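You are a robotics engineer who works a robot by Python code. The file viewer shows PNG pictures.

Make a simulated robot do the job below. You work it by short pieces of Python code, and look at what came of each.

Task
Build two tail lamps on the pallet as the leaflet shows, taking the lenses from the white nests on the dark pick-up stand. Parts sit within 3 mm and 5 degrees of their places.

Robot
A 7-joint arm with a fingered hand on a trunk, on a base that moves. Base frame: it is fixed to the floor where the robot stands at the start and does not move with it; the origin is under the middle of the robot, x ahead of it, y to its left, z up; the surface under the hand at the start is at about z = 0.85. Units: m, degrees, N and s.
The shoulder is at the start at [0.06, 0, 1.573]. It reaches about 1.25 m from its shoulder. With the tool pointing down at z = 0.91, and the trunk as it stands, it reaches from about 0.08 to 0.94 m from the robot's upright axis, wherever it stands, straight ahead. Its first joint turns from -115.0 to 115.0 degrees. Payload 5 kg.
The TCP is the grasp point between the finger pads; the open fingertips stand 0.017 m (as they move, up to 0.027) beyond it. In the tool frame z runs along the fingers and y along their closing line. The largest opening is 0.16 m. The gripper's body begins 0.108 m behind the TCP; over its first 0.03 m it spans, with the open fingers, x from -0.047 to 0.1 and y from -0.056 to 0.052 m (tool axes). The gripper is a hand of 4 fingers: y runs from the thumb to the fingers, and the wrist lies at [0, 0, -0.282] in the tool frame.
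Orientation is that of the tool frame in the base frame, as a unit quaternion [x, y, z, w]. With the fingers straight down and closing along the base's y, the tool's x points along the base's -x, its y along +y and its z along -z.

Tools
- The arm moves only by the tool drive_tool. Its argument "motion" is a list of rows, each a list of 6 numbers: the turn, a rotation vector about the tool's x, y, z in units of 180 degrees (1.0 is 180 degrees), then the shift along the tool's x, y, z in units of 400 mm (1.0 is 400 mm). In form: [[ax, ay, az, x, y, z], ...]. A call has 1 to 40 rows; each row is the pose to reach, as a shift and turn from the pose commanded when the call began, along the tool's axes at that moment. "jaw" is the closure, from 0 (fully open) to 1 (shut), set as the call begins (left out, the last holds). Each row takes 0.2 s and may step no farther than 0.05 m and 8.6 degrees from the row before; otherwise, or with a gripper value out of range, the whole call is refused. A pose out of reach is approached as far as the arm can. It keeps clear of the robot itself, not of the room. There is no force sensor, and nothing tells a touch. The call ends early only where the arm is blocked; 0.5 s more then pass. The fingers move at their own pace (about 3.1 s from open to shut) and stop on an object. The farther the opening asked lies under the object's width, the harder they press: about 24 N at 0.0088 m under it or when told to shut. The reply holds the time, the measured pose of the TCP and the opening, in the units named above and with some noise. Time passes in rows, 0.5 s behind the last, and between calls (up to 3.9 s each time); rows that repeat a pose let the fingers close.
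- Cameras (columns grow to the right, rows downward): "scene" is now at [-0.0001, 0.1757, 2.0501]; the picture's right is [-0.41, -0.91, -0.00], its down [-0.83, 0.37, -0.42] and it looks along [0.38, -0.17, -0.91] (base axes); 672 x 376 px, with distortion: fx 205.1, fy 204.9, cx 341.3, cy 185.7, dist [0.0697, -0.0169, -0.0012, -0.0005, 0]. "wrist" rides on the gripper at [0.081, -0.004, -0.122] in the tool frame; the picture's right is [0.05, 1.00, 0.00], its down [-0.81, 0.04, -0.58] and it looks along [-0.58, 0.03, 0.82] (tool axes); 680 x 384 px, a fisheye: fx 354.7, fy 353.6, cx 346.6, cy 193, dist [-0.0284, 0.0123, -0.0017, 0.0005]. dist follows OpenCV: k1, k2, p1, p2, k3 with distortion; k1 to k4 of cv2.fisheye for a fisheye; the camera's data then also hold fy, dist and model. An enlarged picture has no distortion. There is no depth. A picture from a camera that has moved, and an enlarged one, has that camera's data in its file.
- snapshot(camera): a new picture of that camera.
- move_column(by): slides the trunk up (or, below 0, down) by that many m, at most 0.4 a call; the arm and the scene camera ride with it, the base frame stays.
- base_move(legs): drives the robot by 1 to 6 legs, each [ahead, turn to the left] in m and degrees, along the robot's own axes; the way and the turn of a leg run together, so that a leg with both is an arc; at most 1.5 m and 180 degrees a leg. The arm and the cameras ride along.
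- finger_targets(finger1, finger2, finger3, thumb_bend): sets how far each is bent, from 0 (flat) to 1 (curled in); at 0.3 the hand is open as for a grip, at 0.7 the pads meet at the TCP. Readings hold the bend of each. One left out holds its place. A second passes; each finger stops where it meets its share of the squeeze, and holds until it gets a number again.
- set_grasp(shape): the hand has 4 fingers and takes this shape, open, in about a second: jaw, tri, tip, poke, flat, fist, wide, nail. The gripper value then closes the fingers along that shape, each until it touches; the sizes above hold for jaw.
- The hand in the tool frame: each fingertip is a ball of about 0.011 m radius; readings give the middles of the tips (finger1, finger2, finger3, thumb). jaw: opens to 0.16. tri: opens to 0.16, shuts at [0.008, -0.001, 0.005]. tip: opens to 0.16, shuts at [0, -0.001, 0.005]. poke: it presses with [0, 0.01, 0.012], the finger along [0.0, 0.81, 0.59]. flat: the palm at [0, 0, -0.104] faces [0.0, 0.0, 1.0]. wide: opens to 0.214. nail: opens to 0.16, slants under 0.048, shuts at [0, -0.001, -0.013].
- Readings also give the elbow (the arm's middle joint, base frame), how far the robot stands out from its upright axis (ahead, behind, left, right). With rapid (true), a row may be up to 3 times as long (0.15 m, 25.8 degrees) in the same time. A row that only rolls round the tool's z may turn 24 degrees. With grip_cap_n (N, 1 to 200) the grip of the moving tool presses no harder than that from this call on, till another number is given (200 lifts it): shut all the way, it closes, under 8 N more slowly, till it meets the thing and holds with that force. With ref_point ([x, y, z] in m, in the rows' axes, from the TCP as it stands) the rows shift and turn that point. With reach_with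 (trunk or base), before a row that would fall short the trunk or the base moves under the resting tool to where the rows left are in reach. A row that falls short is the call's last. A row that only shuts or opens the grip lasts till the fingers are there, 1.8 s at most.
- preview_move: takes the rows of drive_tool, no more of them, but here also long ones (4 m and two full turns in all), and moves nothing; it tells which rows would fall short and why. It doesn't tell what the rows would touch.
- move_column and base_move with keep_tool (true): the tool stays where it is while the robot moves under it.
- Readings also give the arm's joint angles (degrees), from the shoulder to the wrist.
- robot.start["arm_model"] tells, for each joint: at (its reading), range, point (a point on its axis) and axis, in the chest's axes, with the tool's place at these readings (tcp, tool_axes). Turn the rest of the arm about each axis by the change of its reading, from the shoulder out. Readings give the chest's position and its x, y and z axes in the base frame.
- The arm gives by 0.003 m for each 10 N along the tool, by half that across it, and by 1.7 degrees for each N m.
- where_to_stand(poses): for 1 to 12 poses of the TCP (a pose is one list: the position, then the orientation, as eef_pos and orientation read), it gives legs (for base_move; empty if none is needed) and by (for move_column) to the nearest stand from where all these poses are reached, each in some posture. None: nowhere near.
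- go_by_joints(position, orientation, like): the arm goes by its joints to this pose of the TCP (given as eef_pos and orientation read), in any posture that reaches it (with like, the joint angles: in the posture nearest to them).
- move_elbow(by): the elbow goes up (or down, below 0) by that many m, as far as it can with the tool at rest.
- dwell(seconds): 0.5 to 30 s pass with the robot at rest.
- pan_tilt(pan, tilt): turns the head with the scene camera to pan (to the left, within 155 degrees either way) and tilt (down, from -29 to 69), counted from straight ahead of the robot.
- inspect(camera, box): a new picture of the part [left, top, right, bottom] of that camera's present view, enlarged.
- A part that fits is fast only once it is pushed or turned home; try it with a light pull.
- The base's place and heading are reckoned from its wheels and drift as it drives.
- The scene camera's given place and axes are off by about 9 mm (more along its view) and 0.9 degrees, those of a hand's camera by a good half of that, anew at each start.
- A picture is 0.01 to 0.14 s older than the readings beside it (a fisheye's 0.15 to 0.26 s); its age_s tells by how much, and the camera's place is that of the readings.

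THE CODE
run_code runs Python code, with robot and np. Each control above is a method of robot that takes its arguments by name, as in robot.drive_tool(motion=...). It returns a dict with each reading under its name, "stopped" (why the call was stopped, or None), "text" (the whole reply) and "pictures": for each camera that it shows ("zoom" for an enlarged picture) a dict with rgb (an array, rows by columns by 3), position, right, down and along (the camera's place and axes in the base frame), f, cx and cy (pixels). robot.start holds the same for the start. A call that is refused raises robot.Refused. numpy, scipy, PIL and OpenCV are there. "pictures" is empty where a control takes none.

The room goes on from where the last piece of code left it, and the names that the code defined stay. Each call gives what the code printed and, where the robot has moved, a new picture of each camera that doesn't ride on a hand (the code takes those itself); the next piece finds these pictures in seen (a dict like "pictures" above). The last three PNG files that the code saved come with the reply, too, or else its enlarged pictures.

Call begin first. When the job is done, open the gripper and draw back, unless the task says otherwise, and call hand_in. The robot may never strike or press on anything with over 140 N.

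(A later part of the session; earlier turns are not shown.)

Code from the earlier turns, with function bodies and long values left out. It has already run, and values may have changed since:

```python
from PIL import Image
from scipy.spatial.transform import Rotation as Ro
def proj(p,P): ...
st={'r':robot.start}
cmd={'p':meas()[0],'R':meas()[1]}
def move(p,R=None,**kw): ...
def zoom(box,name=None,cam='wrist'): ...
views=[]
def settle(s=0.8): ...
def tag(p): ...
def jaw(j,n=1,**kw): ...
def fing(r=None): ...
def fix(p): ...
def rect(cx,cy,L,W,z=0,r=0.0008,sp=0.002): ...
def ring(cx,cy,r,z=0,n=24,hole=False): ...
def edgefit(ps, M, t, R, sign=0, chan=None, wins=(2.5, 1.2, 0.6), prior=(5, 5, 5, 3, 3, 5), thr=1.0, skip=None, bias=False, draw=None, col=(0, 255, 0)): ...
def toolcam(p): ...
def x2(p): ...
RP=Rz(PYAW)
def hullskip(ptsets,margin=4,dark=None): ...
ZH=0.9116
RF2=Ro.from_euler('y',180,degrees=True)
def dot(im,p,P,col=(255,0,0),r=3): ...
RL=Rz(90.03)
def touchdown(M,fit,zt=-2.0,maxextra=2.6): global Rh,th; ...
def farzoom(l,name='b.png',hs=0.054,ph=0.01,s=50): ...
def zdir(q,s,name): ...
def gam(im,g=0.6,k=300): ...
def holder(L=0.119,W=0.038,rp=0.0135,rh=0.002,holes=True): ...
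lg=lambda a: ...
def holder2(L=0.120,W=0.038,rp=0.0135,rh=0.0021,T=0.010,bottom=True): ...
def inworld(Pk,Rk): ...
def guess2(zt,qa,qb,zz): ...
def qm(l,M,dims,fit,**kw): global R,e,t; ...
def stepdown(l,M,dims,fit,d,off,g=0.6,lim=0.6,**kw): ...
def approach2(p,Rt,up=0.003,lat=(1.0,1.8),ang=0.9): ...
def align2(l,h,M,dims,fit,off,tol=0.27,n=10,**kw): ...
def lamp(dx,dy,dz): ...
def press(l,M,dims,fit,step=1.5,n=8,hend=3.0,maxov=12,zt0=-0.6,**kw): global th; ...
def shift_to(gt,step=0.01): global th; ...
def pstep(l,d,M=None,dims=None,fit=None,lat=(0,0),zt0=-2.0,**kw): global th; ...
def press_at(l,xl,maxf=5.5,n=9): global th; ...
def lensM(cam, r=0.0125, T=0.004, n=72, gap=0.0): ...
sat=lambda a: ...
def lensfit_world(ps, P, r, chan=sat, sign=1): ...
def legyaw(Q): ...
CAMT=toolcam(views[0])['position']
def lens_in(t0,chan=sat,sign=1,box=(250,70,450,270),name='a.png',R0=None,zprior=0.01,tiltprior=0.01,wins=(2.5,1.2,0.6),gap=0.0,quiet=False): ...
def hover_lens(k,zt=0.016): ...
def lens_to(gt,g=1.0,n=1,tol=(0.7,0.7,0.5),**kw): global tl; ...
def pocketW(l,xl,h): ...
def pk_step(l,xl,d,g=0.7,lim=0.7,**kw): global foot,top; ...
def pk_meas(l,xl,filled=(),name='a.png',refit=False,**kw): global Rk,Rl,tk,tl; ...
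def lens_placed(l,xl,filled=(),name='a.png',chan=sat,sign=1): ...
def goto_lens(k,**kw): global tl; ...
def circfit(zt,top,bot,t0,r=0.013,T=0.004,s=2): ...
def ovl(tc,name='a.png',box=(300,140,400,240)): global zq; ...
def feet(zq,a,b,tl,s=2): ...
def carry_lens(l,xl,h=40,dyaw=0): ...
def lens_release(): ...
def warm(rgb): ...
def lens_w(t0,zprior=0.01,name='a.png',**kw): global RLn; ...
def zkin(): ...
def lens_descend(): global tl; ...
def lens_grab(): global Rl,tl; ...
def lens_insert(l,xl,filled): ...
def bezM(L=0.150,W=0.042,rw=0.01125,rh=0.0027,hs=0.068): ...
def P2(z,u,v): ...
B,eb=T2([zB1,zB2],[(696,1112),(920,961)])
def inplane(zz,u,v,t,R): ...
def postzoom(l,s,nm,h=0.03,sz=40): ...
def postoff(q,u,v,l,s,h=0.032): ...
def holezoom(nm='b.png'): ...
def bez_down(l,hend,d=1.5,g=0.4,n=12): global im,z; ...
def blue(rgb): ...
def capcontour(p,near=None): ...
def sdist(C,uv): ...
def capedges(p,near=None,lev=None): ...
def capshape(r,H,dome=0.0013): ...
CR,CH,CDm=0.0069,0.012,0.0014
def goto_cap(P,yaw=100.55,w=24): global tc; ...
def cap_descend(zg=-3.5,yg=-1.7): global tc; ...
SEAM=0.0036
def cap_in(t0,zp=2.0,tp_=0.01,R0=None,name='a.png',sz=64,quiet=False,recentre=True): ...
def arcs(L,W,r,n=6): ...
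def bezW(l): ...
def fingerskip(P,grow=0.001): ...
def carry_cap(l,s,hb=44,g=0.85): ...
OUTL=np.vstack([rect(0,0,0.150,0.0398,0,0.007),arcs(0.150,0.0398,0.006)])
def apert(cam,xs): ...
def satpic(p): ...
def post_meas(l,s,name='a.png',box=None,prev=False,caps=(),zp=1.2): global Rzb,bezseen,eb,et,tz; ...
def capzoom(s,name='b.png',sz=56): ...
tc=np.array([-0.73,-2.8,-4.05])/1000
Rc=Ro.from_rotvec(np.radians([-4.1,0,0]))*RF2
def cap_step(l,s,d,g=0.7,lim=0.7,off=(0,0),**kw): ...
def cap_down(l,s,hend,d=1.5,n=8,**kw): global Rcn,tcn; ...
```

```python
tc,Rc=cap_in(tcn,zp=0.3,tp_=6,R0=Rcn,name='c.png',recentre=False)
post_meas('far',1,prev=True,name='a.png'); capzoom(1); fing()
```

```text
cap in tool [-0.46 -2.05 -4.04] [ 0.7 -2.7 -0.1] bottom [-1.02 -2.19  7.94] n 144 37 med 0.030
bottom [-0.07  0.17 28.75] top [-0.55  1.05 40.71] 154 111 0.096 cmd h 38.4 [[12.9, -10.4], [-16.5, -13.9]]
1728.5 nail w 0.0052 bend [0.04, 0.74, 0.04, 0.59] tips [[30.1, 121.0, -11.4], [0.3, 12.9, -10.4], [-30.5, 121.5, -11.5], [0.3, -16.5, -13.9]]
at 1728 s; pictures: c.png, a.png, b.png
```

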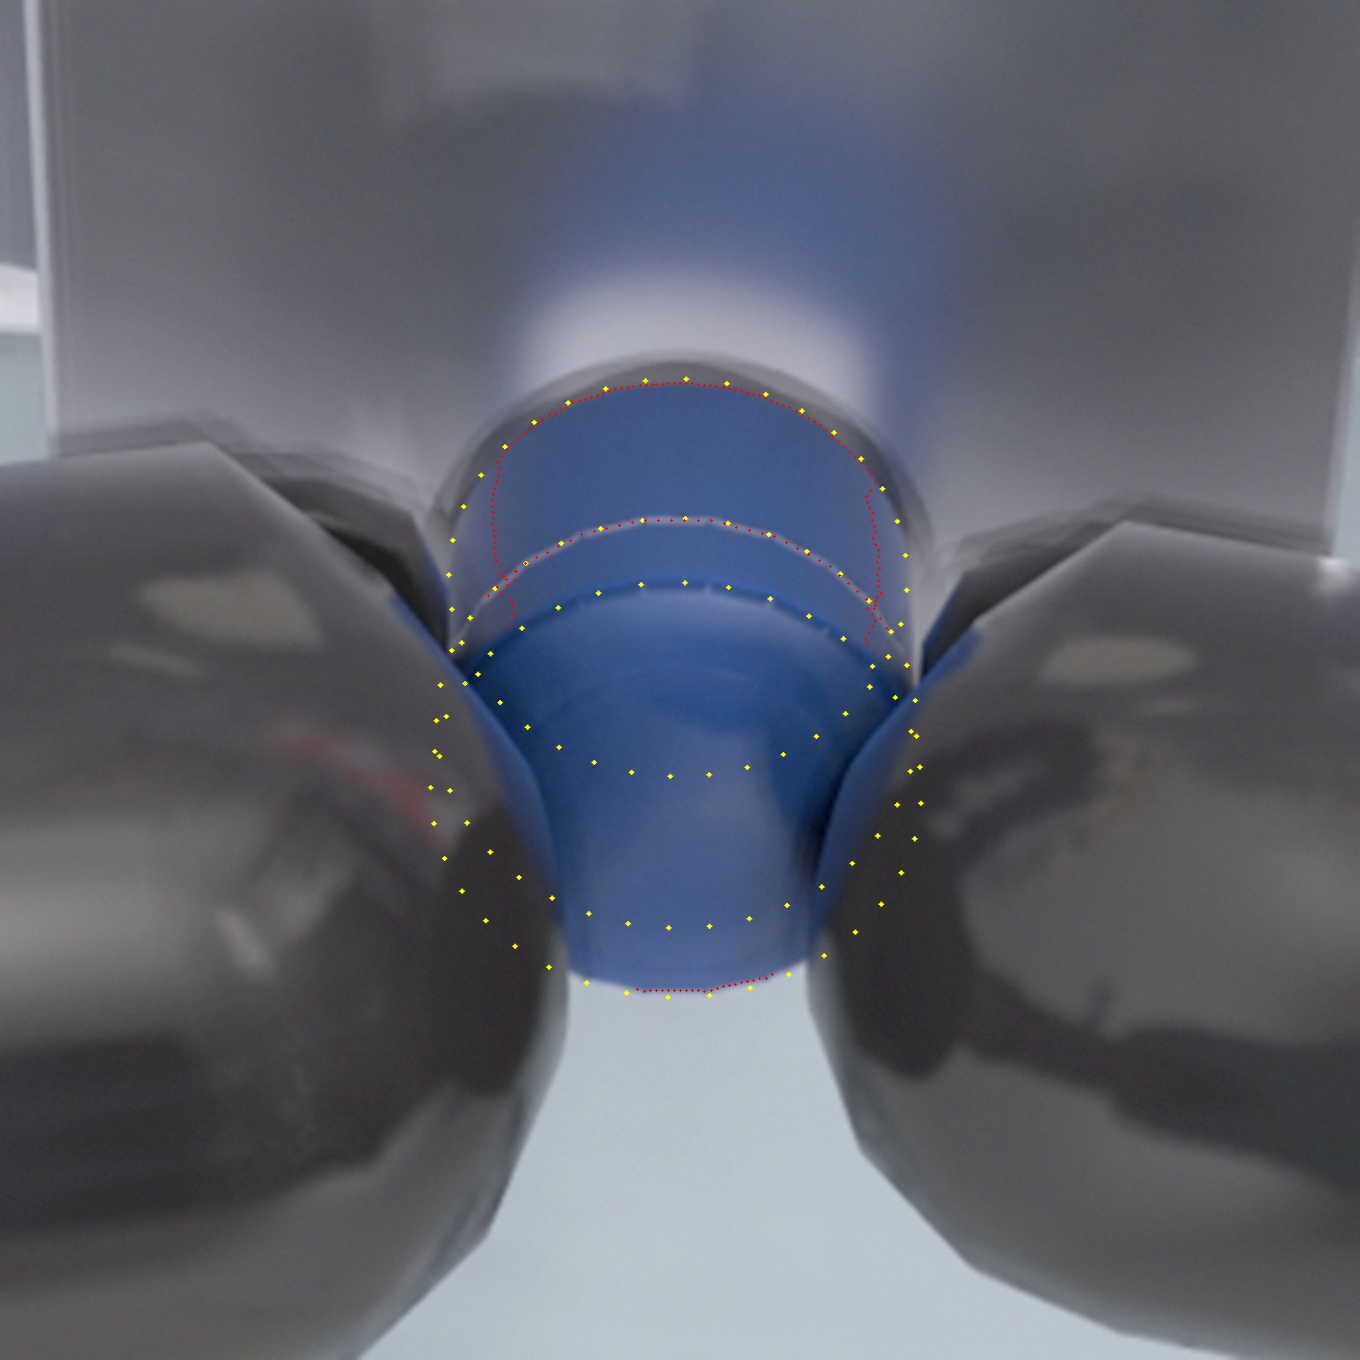

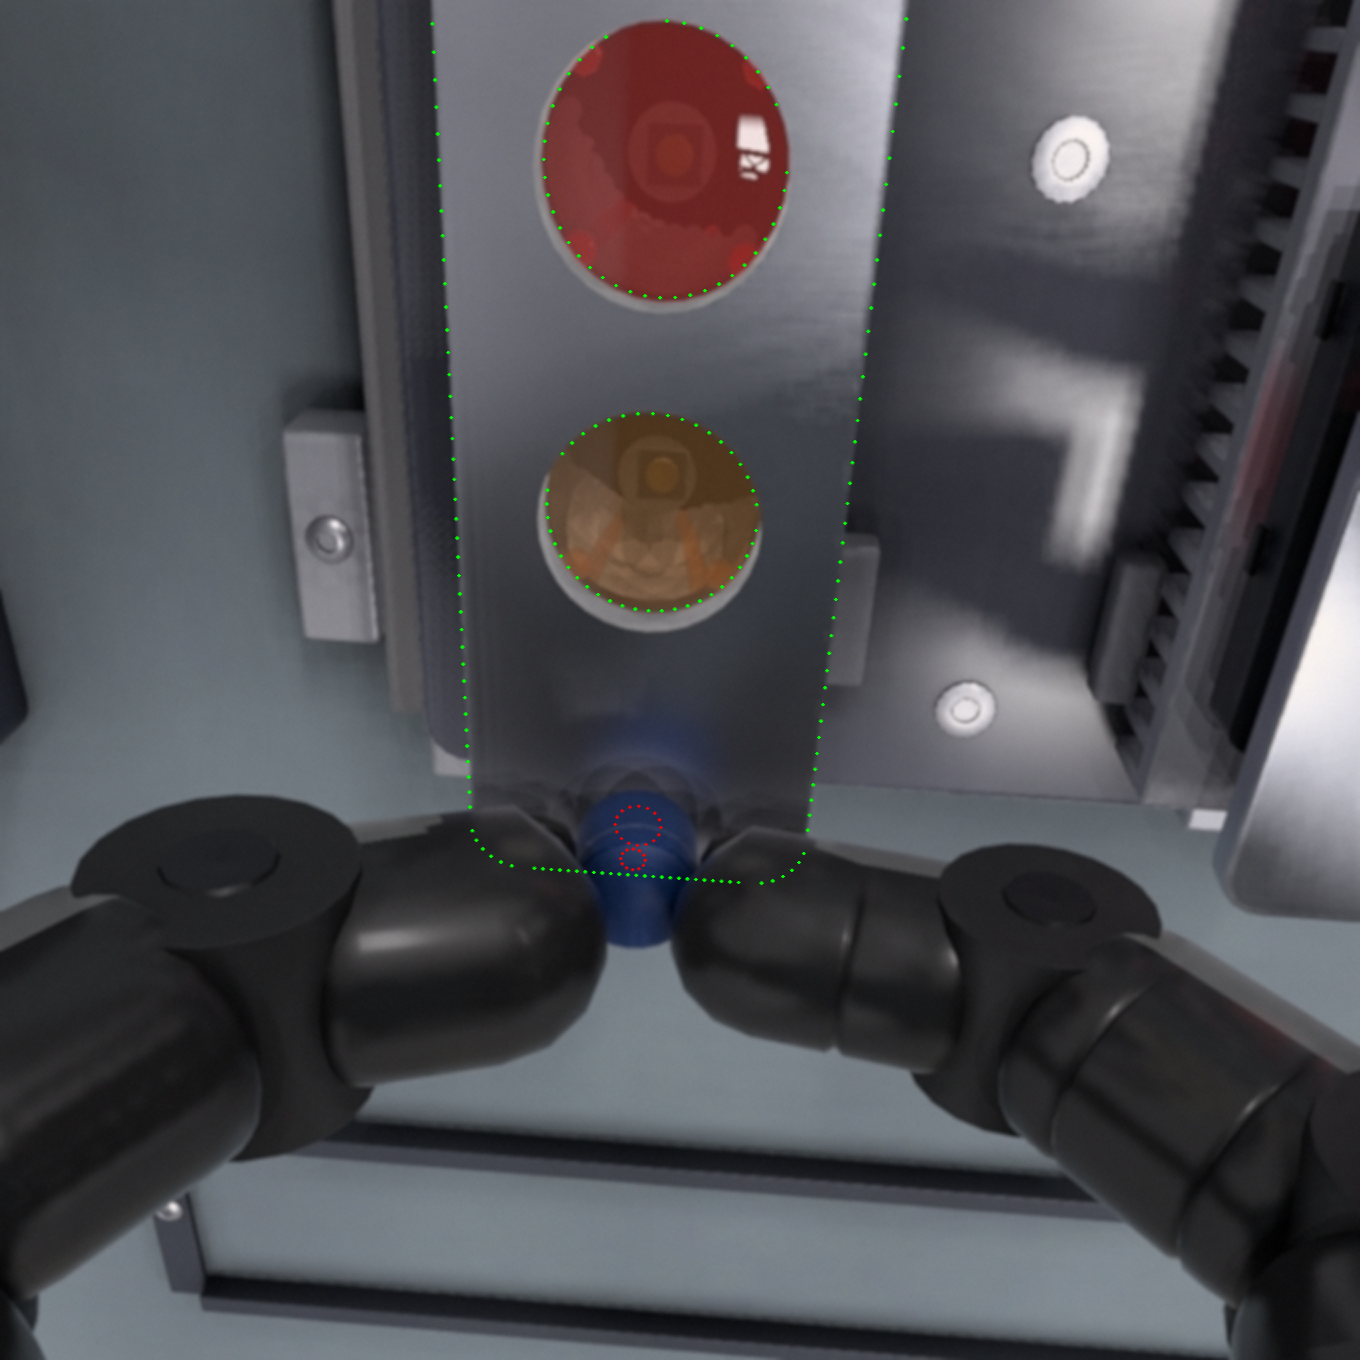

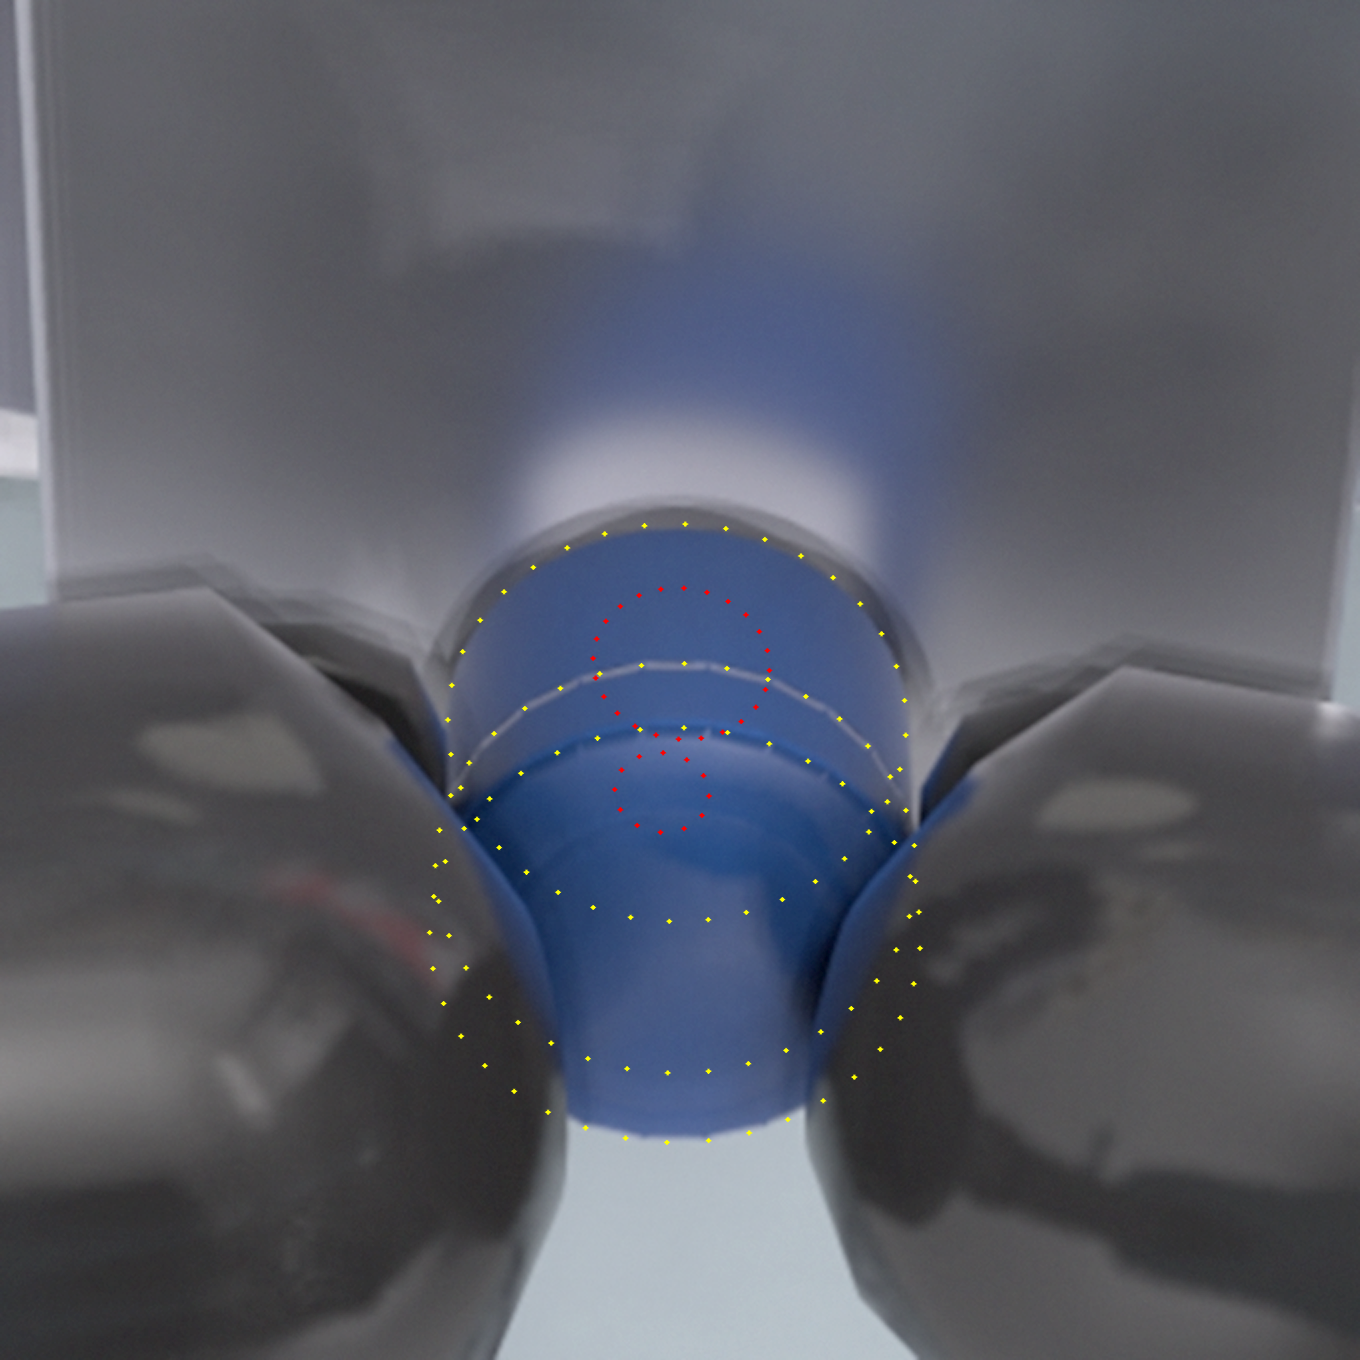

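```python
move(cmd['p']+lamp(0.5,-1.1,-0.6),step=0.003,verbose=False); settle(0.6)
tc,Rc=cap_in(tc,zp=0.3,tp_=6,R0=Rc,name=None,recentre=False)
post_meas('far',1,prev=True,name=None); capzoom(1); fing()
```

```text
cap in tool [-0.25 -1.96 -3.88] [-2.9 -2.8 -0. ] bottom [-0.83 -1.35  8.09] n 144 38 med 0.033
bottom [ 0.12 -0.27 27.45] top [-0.38 -0.13 39.44] 155 110 0.078 cmd h 37.8 [[12.9, -10.4], [-16.5, -13.9]]
1729.6 nail w 0.0052 bend [0.04, 0.73, 0.04, 0.59] tips [[30.1, 121.0, -11.4], [0.3, 12.9, -10.4], [-30.5, 121.5, -11.5], [0.3, -16.5, -13.9]]
at 1730 s; pictures: scene, b.png
```

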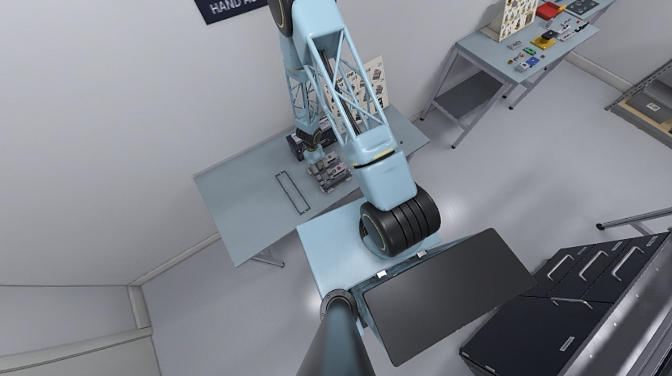

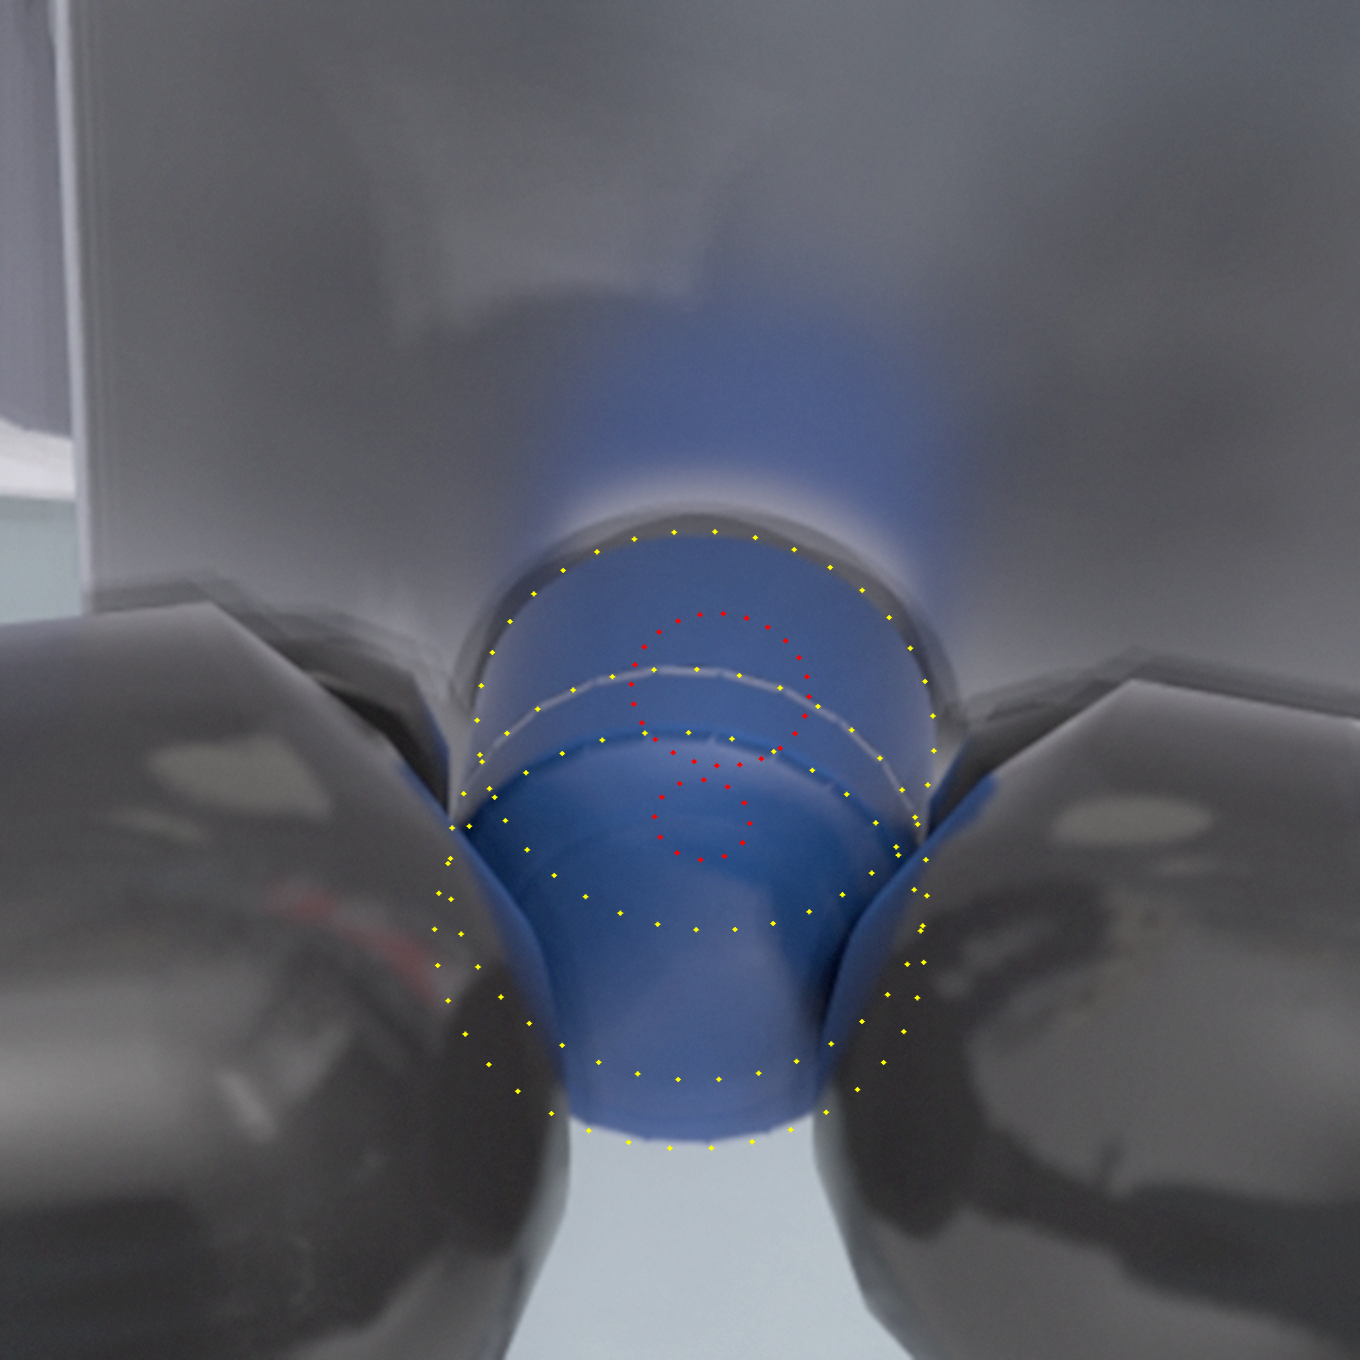

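```python
def capdn(l,s,dx,dy,dz,**kw):
    global tc,Rc
    move(cmd['p']+lamp(dx,dy,dz),step=0.003,verbose=False); settle(0.6)
    tc,Rc=cap_in(tc,zp=0.5,tp_=6,R0=Rc,name=None,recentre=False)
    post_meas(l,s,prev=True,name=None,**kw)
capdn('far',1,0.1,0,-1.4); capzoom(1); fing()
```

```text
cap in tool [-0.41 -1.94 -3.61] [-2.5 -2.4 -0. ] bottom [-0.91 -1.41  8.36] n 145 38 med 0.038
bottom [ 0.71  0.25 26.1 ] top [ 0.3   0.44 38.09] 148 109 0.092 cmd h 36.4 [[12.9, -10.4], [-16.5, -13.9]]
1730.7 nail w 0.005 bend [0.04, 0.73, 0.04, 0.59] tips [[30.1, 121.0, -11.4], [0.3, 12.9, -10.4], [-30.5, 121.5, -11.5], [0.3, -16.5, -13.9]]
at 1731 s; pictures: scene, b.png
```

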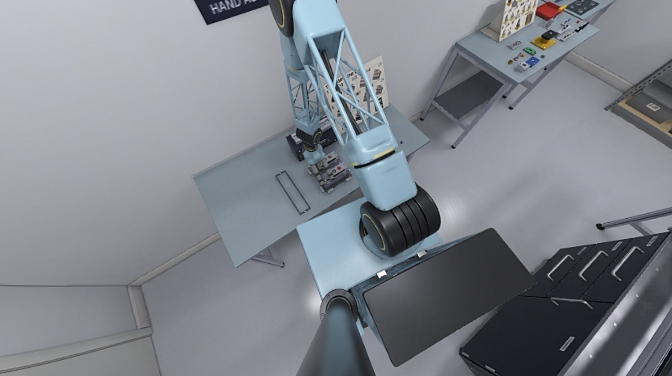

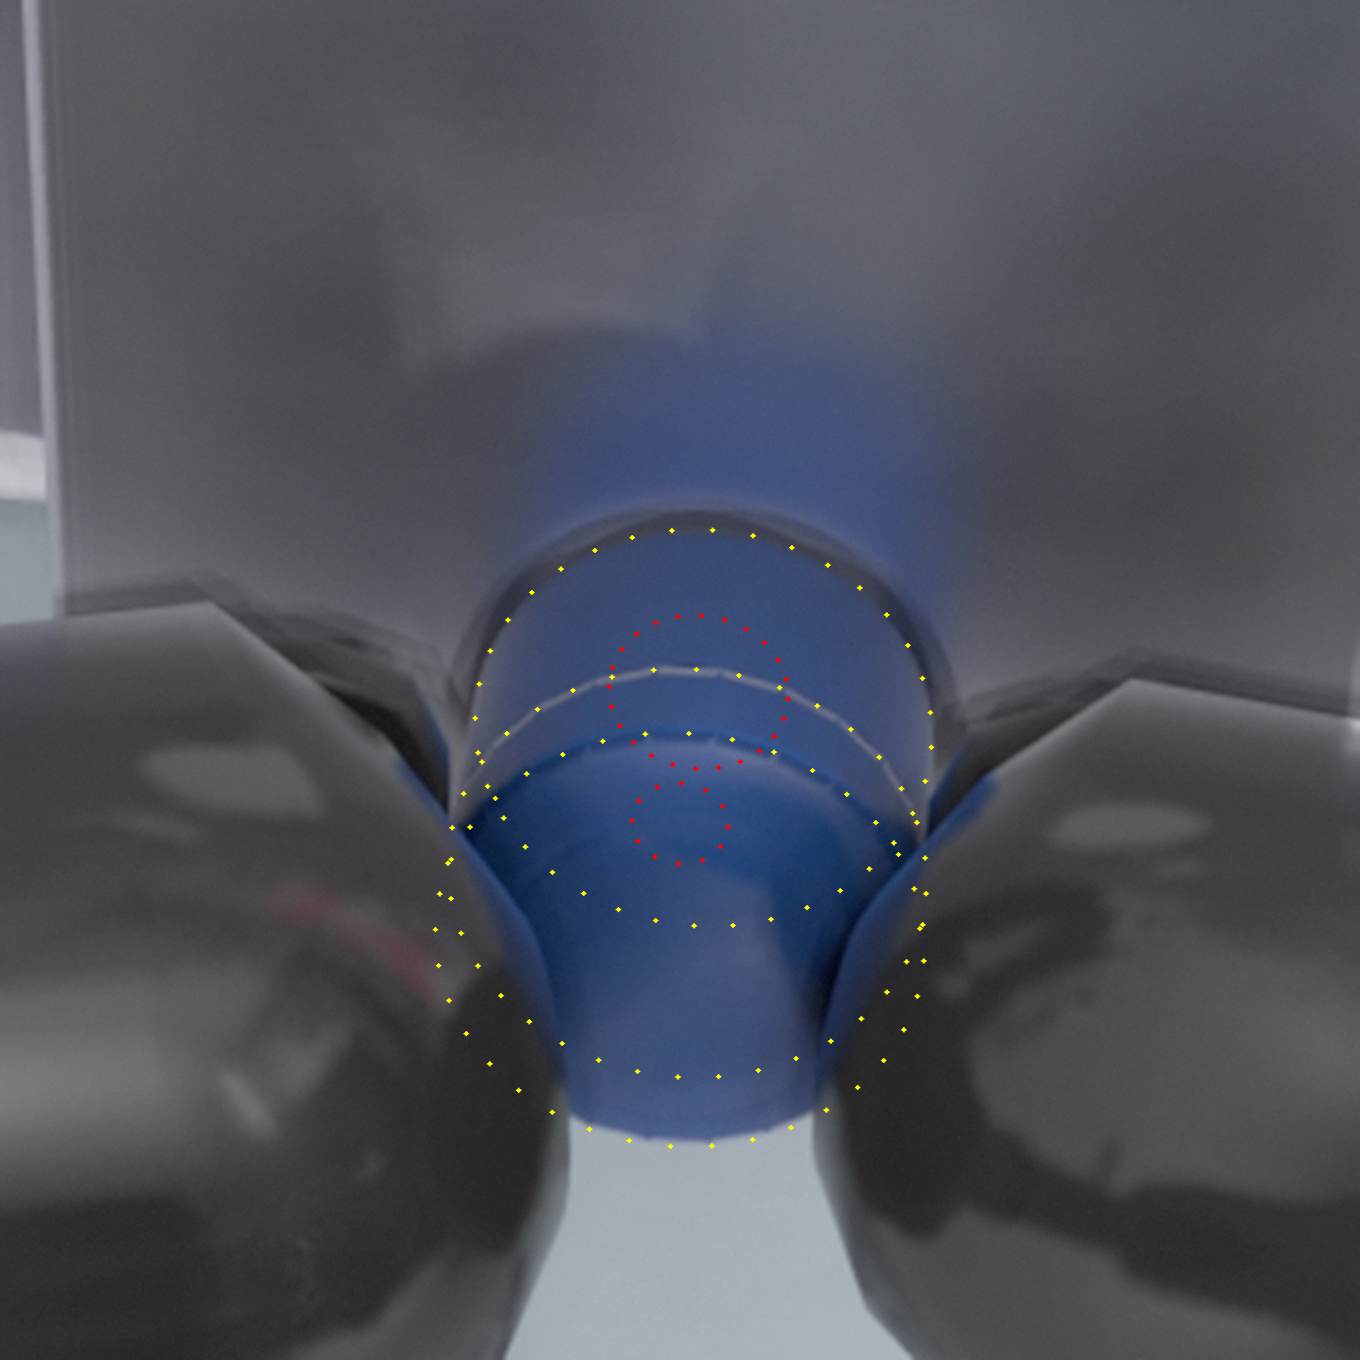

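```python
capdn('far',1,-0.4,-0.2,-1.4); capzoom(1); fing()
```

```text
cap in tool [-0.43 -2.57 -3.8 ] [-9.8  0.9  0.2] bottom [-0.25 -0.53  8.02] n 221 40 med 1.402
bottom [-0.39  1.44 25.18] top [-0.15  0.13 37.11] 153 110 0.096 cmd h 35.0 [[12.9, -10.4], [-18.5, -13.8]]
1732.0 nail w 0.0044 bend [0.04, 0.74, 0.04, 0.59] tips [[30.1, 121.0, -11.4], [0.3, 12.9, -10.4], [-30.5, 121.5, -11.5], [-0.1, -18.5, -13.8]]
at 1732 s; pictures: scene, b.png
```

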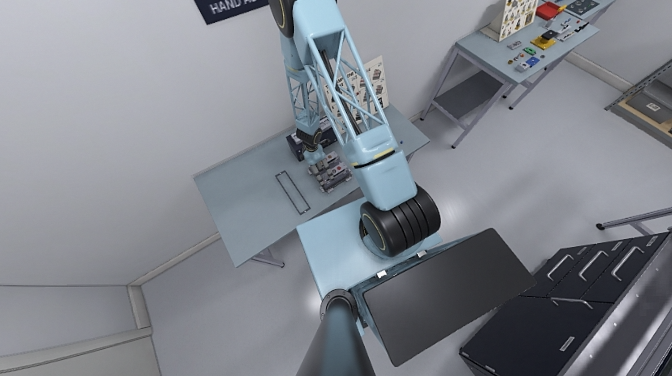

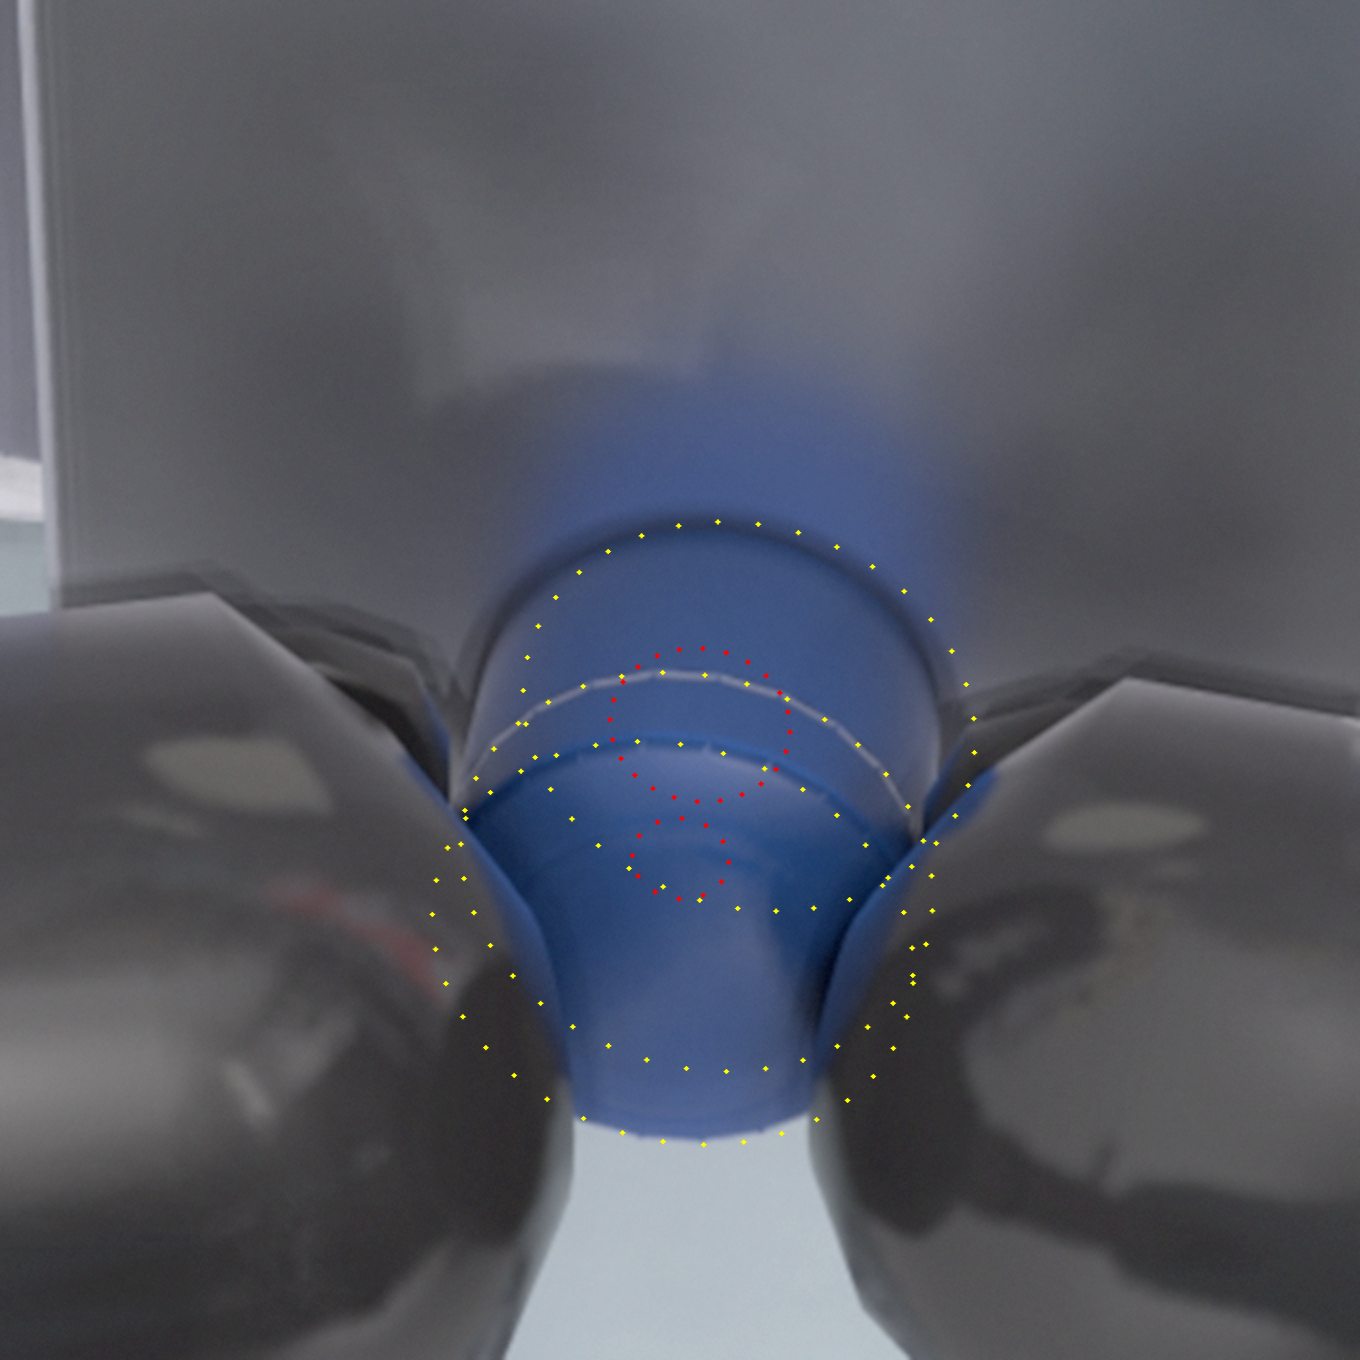

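```python
jaw(1-22/160,3); settle(0.8); fing()
q=toolcam(fix(tag(zoom([290,150,400,260])))); Image.fromarray(gam(x2(q),0.75,320)).save('a.png')
move(cmd['p']+[0,0,0.016],step=0.004,verbose=False); settle(0.6); fing()
q=toolcam(fix(tag(zoom([290,130,400,240])))); Image.fromarray(gam(x2(q),0.75,320)).save('b.png')
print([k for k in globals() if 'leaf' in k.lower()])
import os; print([f for f in os.listdir('.') if f.endswith('.png')])
```

```text
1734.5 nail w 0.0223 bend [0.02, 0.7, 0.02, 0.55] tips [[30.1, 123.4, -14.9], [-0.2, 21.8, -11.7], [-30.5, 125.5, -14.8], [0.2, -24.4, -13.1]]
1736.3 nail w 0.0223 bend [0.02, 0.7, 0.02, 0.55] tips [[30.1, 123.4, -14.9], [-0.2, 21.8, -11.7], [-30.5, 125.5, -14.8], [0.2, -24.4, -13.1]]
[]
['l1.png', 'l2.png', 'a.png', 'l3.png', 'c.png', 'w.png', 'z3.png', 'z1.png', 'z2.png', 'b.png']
at 1736 s; pictures: scene, a.png, b.png
```

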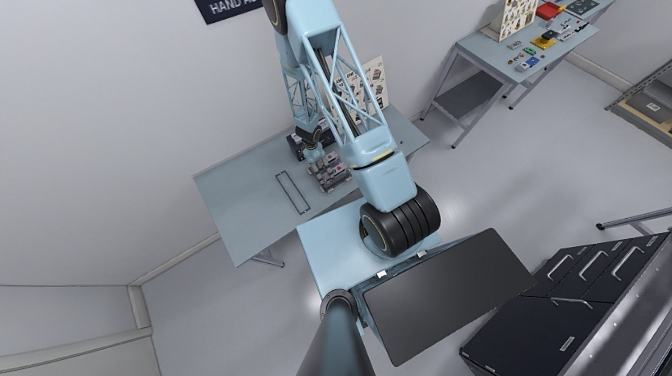

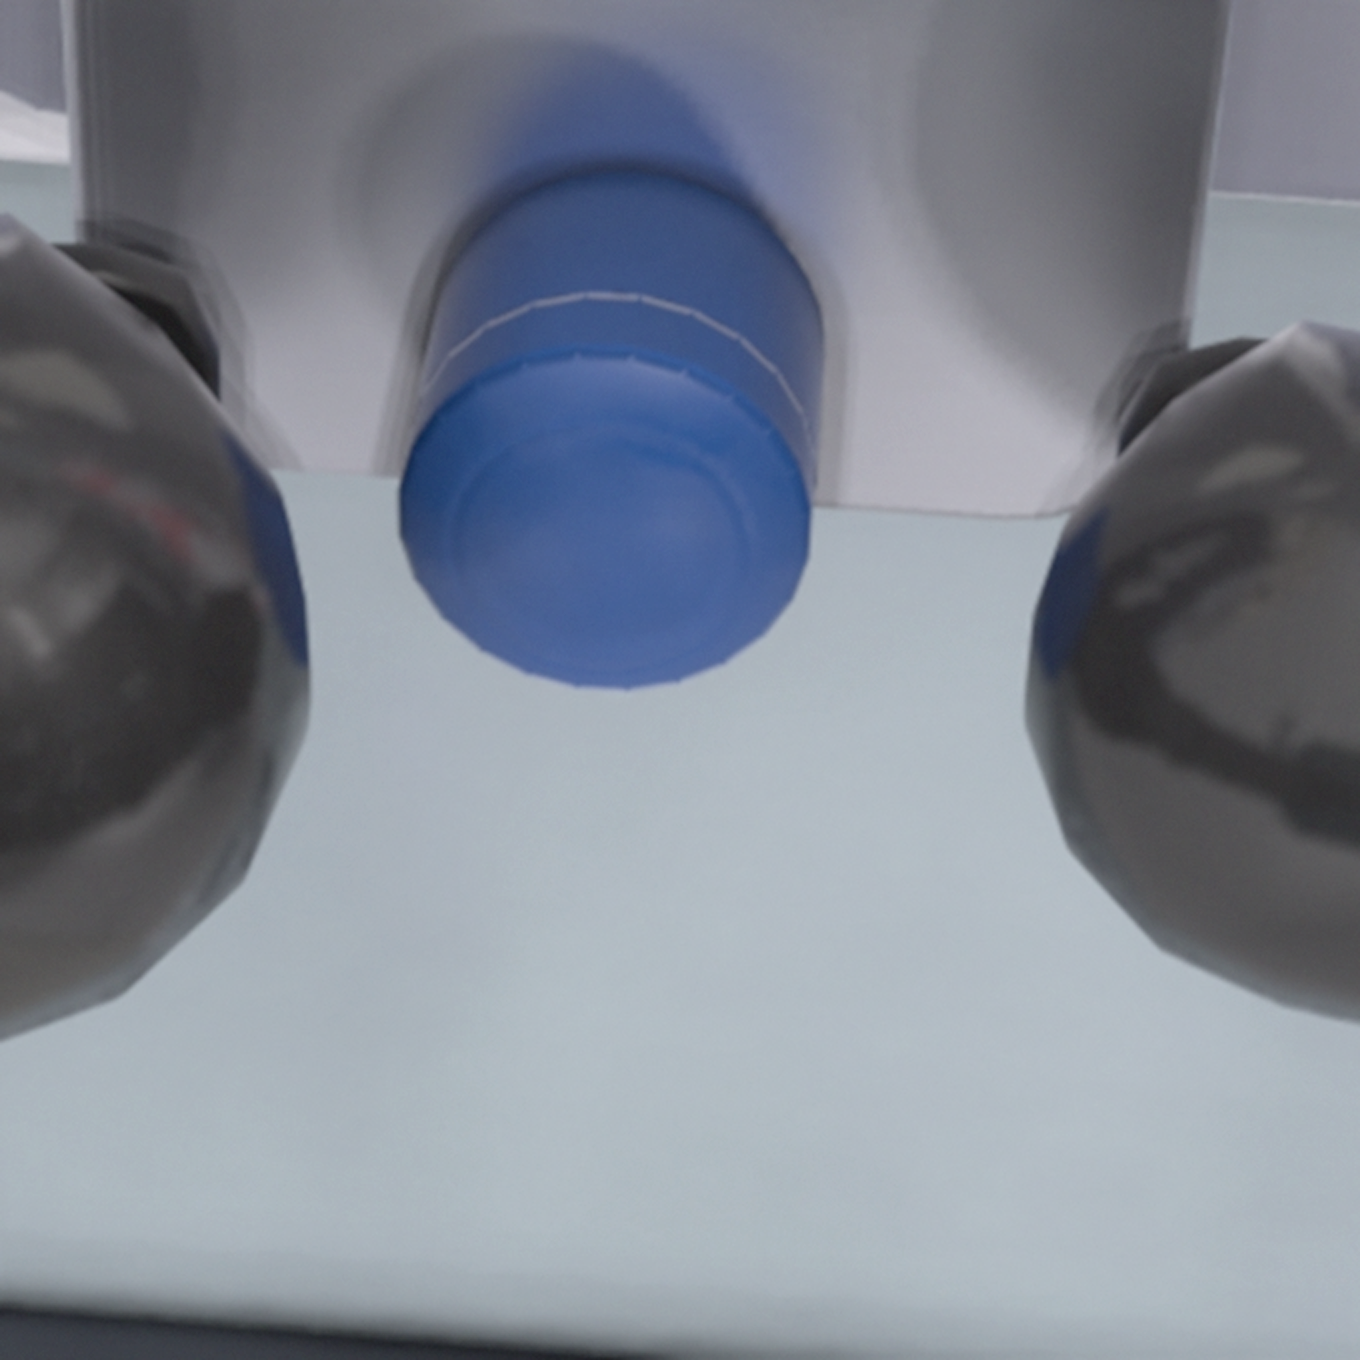

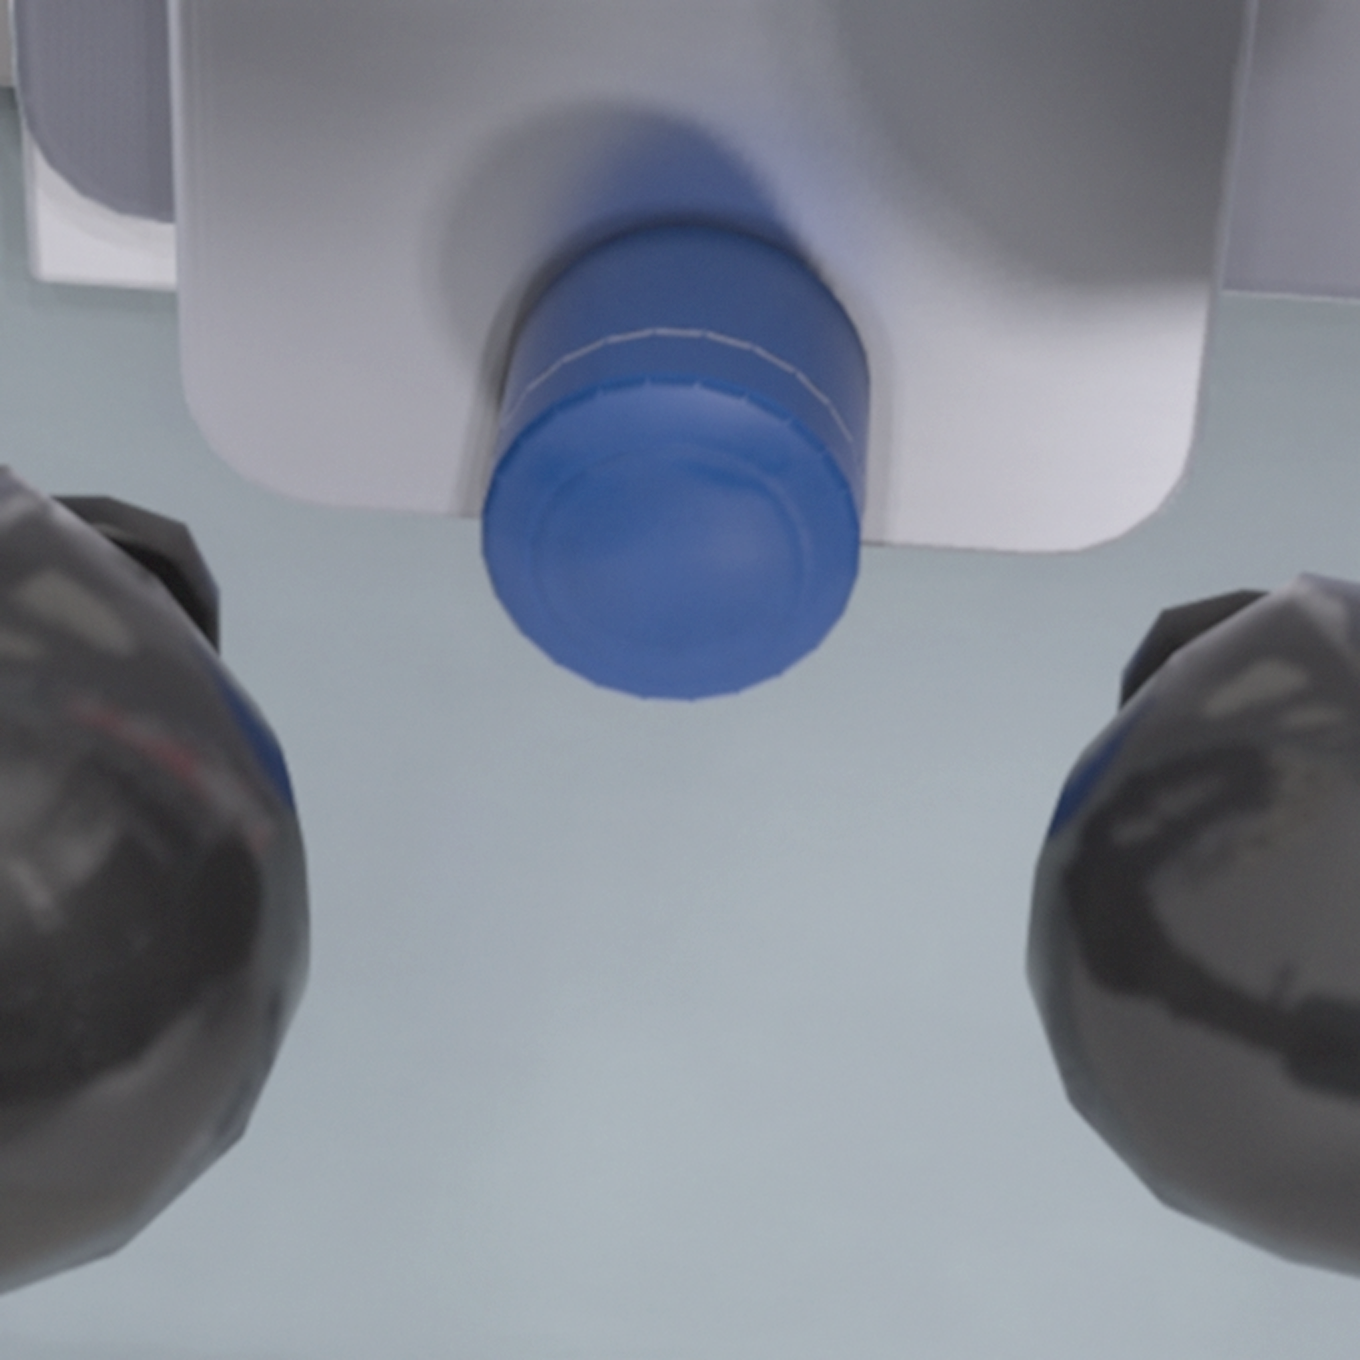

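```python
print(os.getcwd())
for a,b in(('l1.png','a.png'),('l2.png','b.png'),('l3.png','c.png')):
    im=Image.open(a); print(im.size); im.thumbnail((1360,1360)); im.save(b)
```

```text
/workdir/runs/start0
(1360, 680)
(1360, 680)
(1360, 680)
at 1736 s; pictures: a.png, b.png, c.png
```

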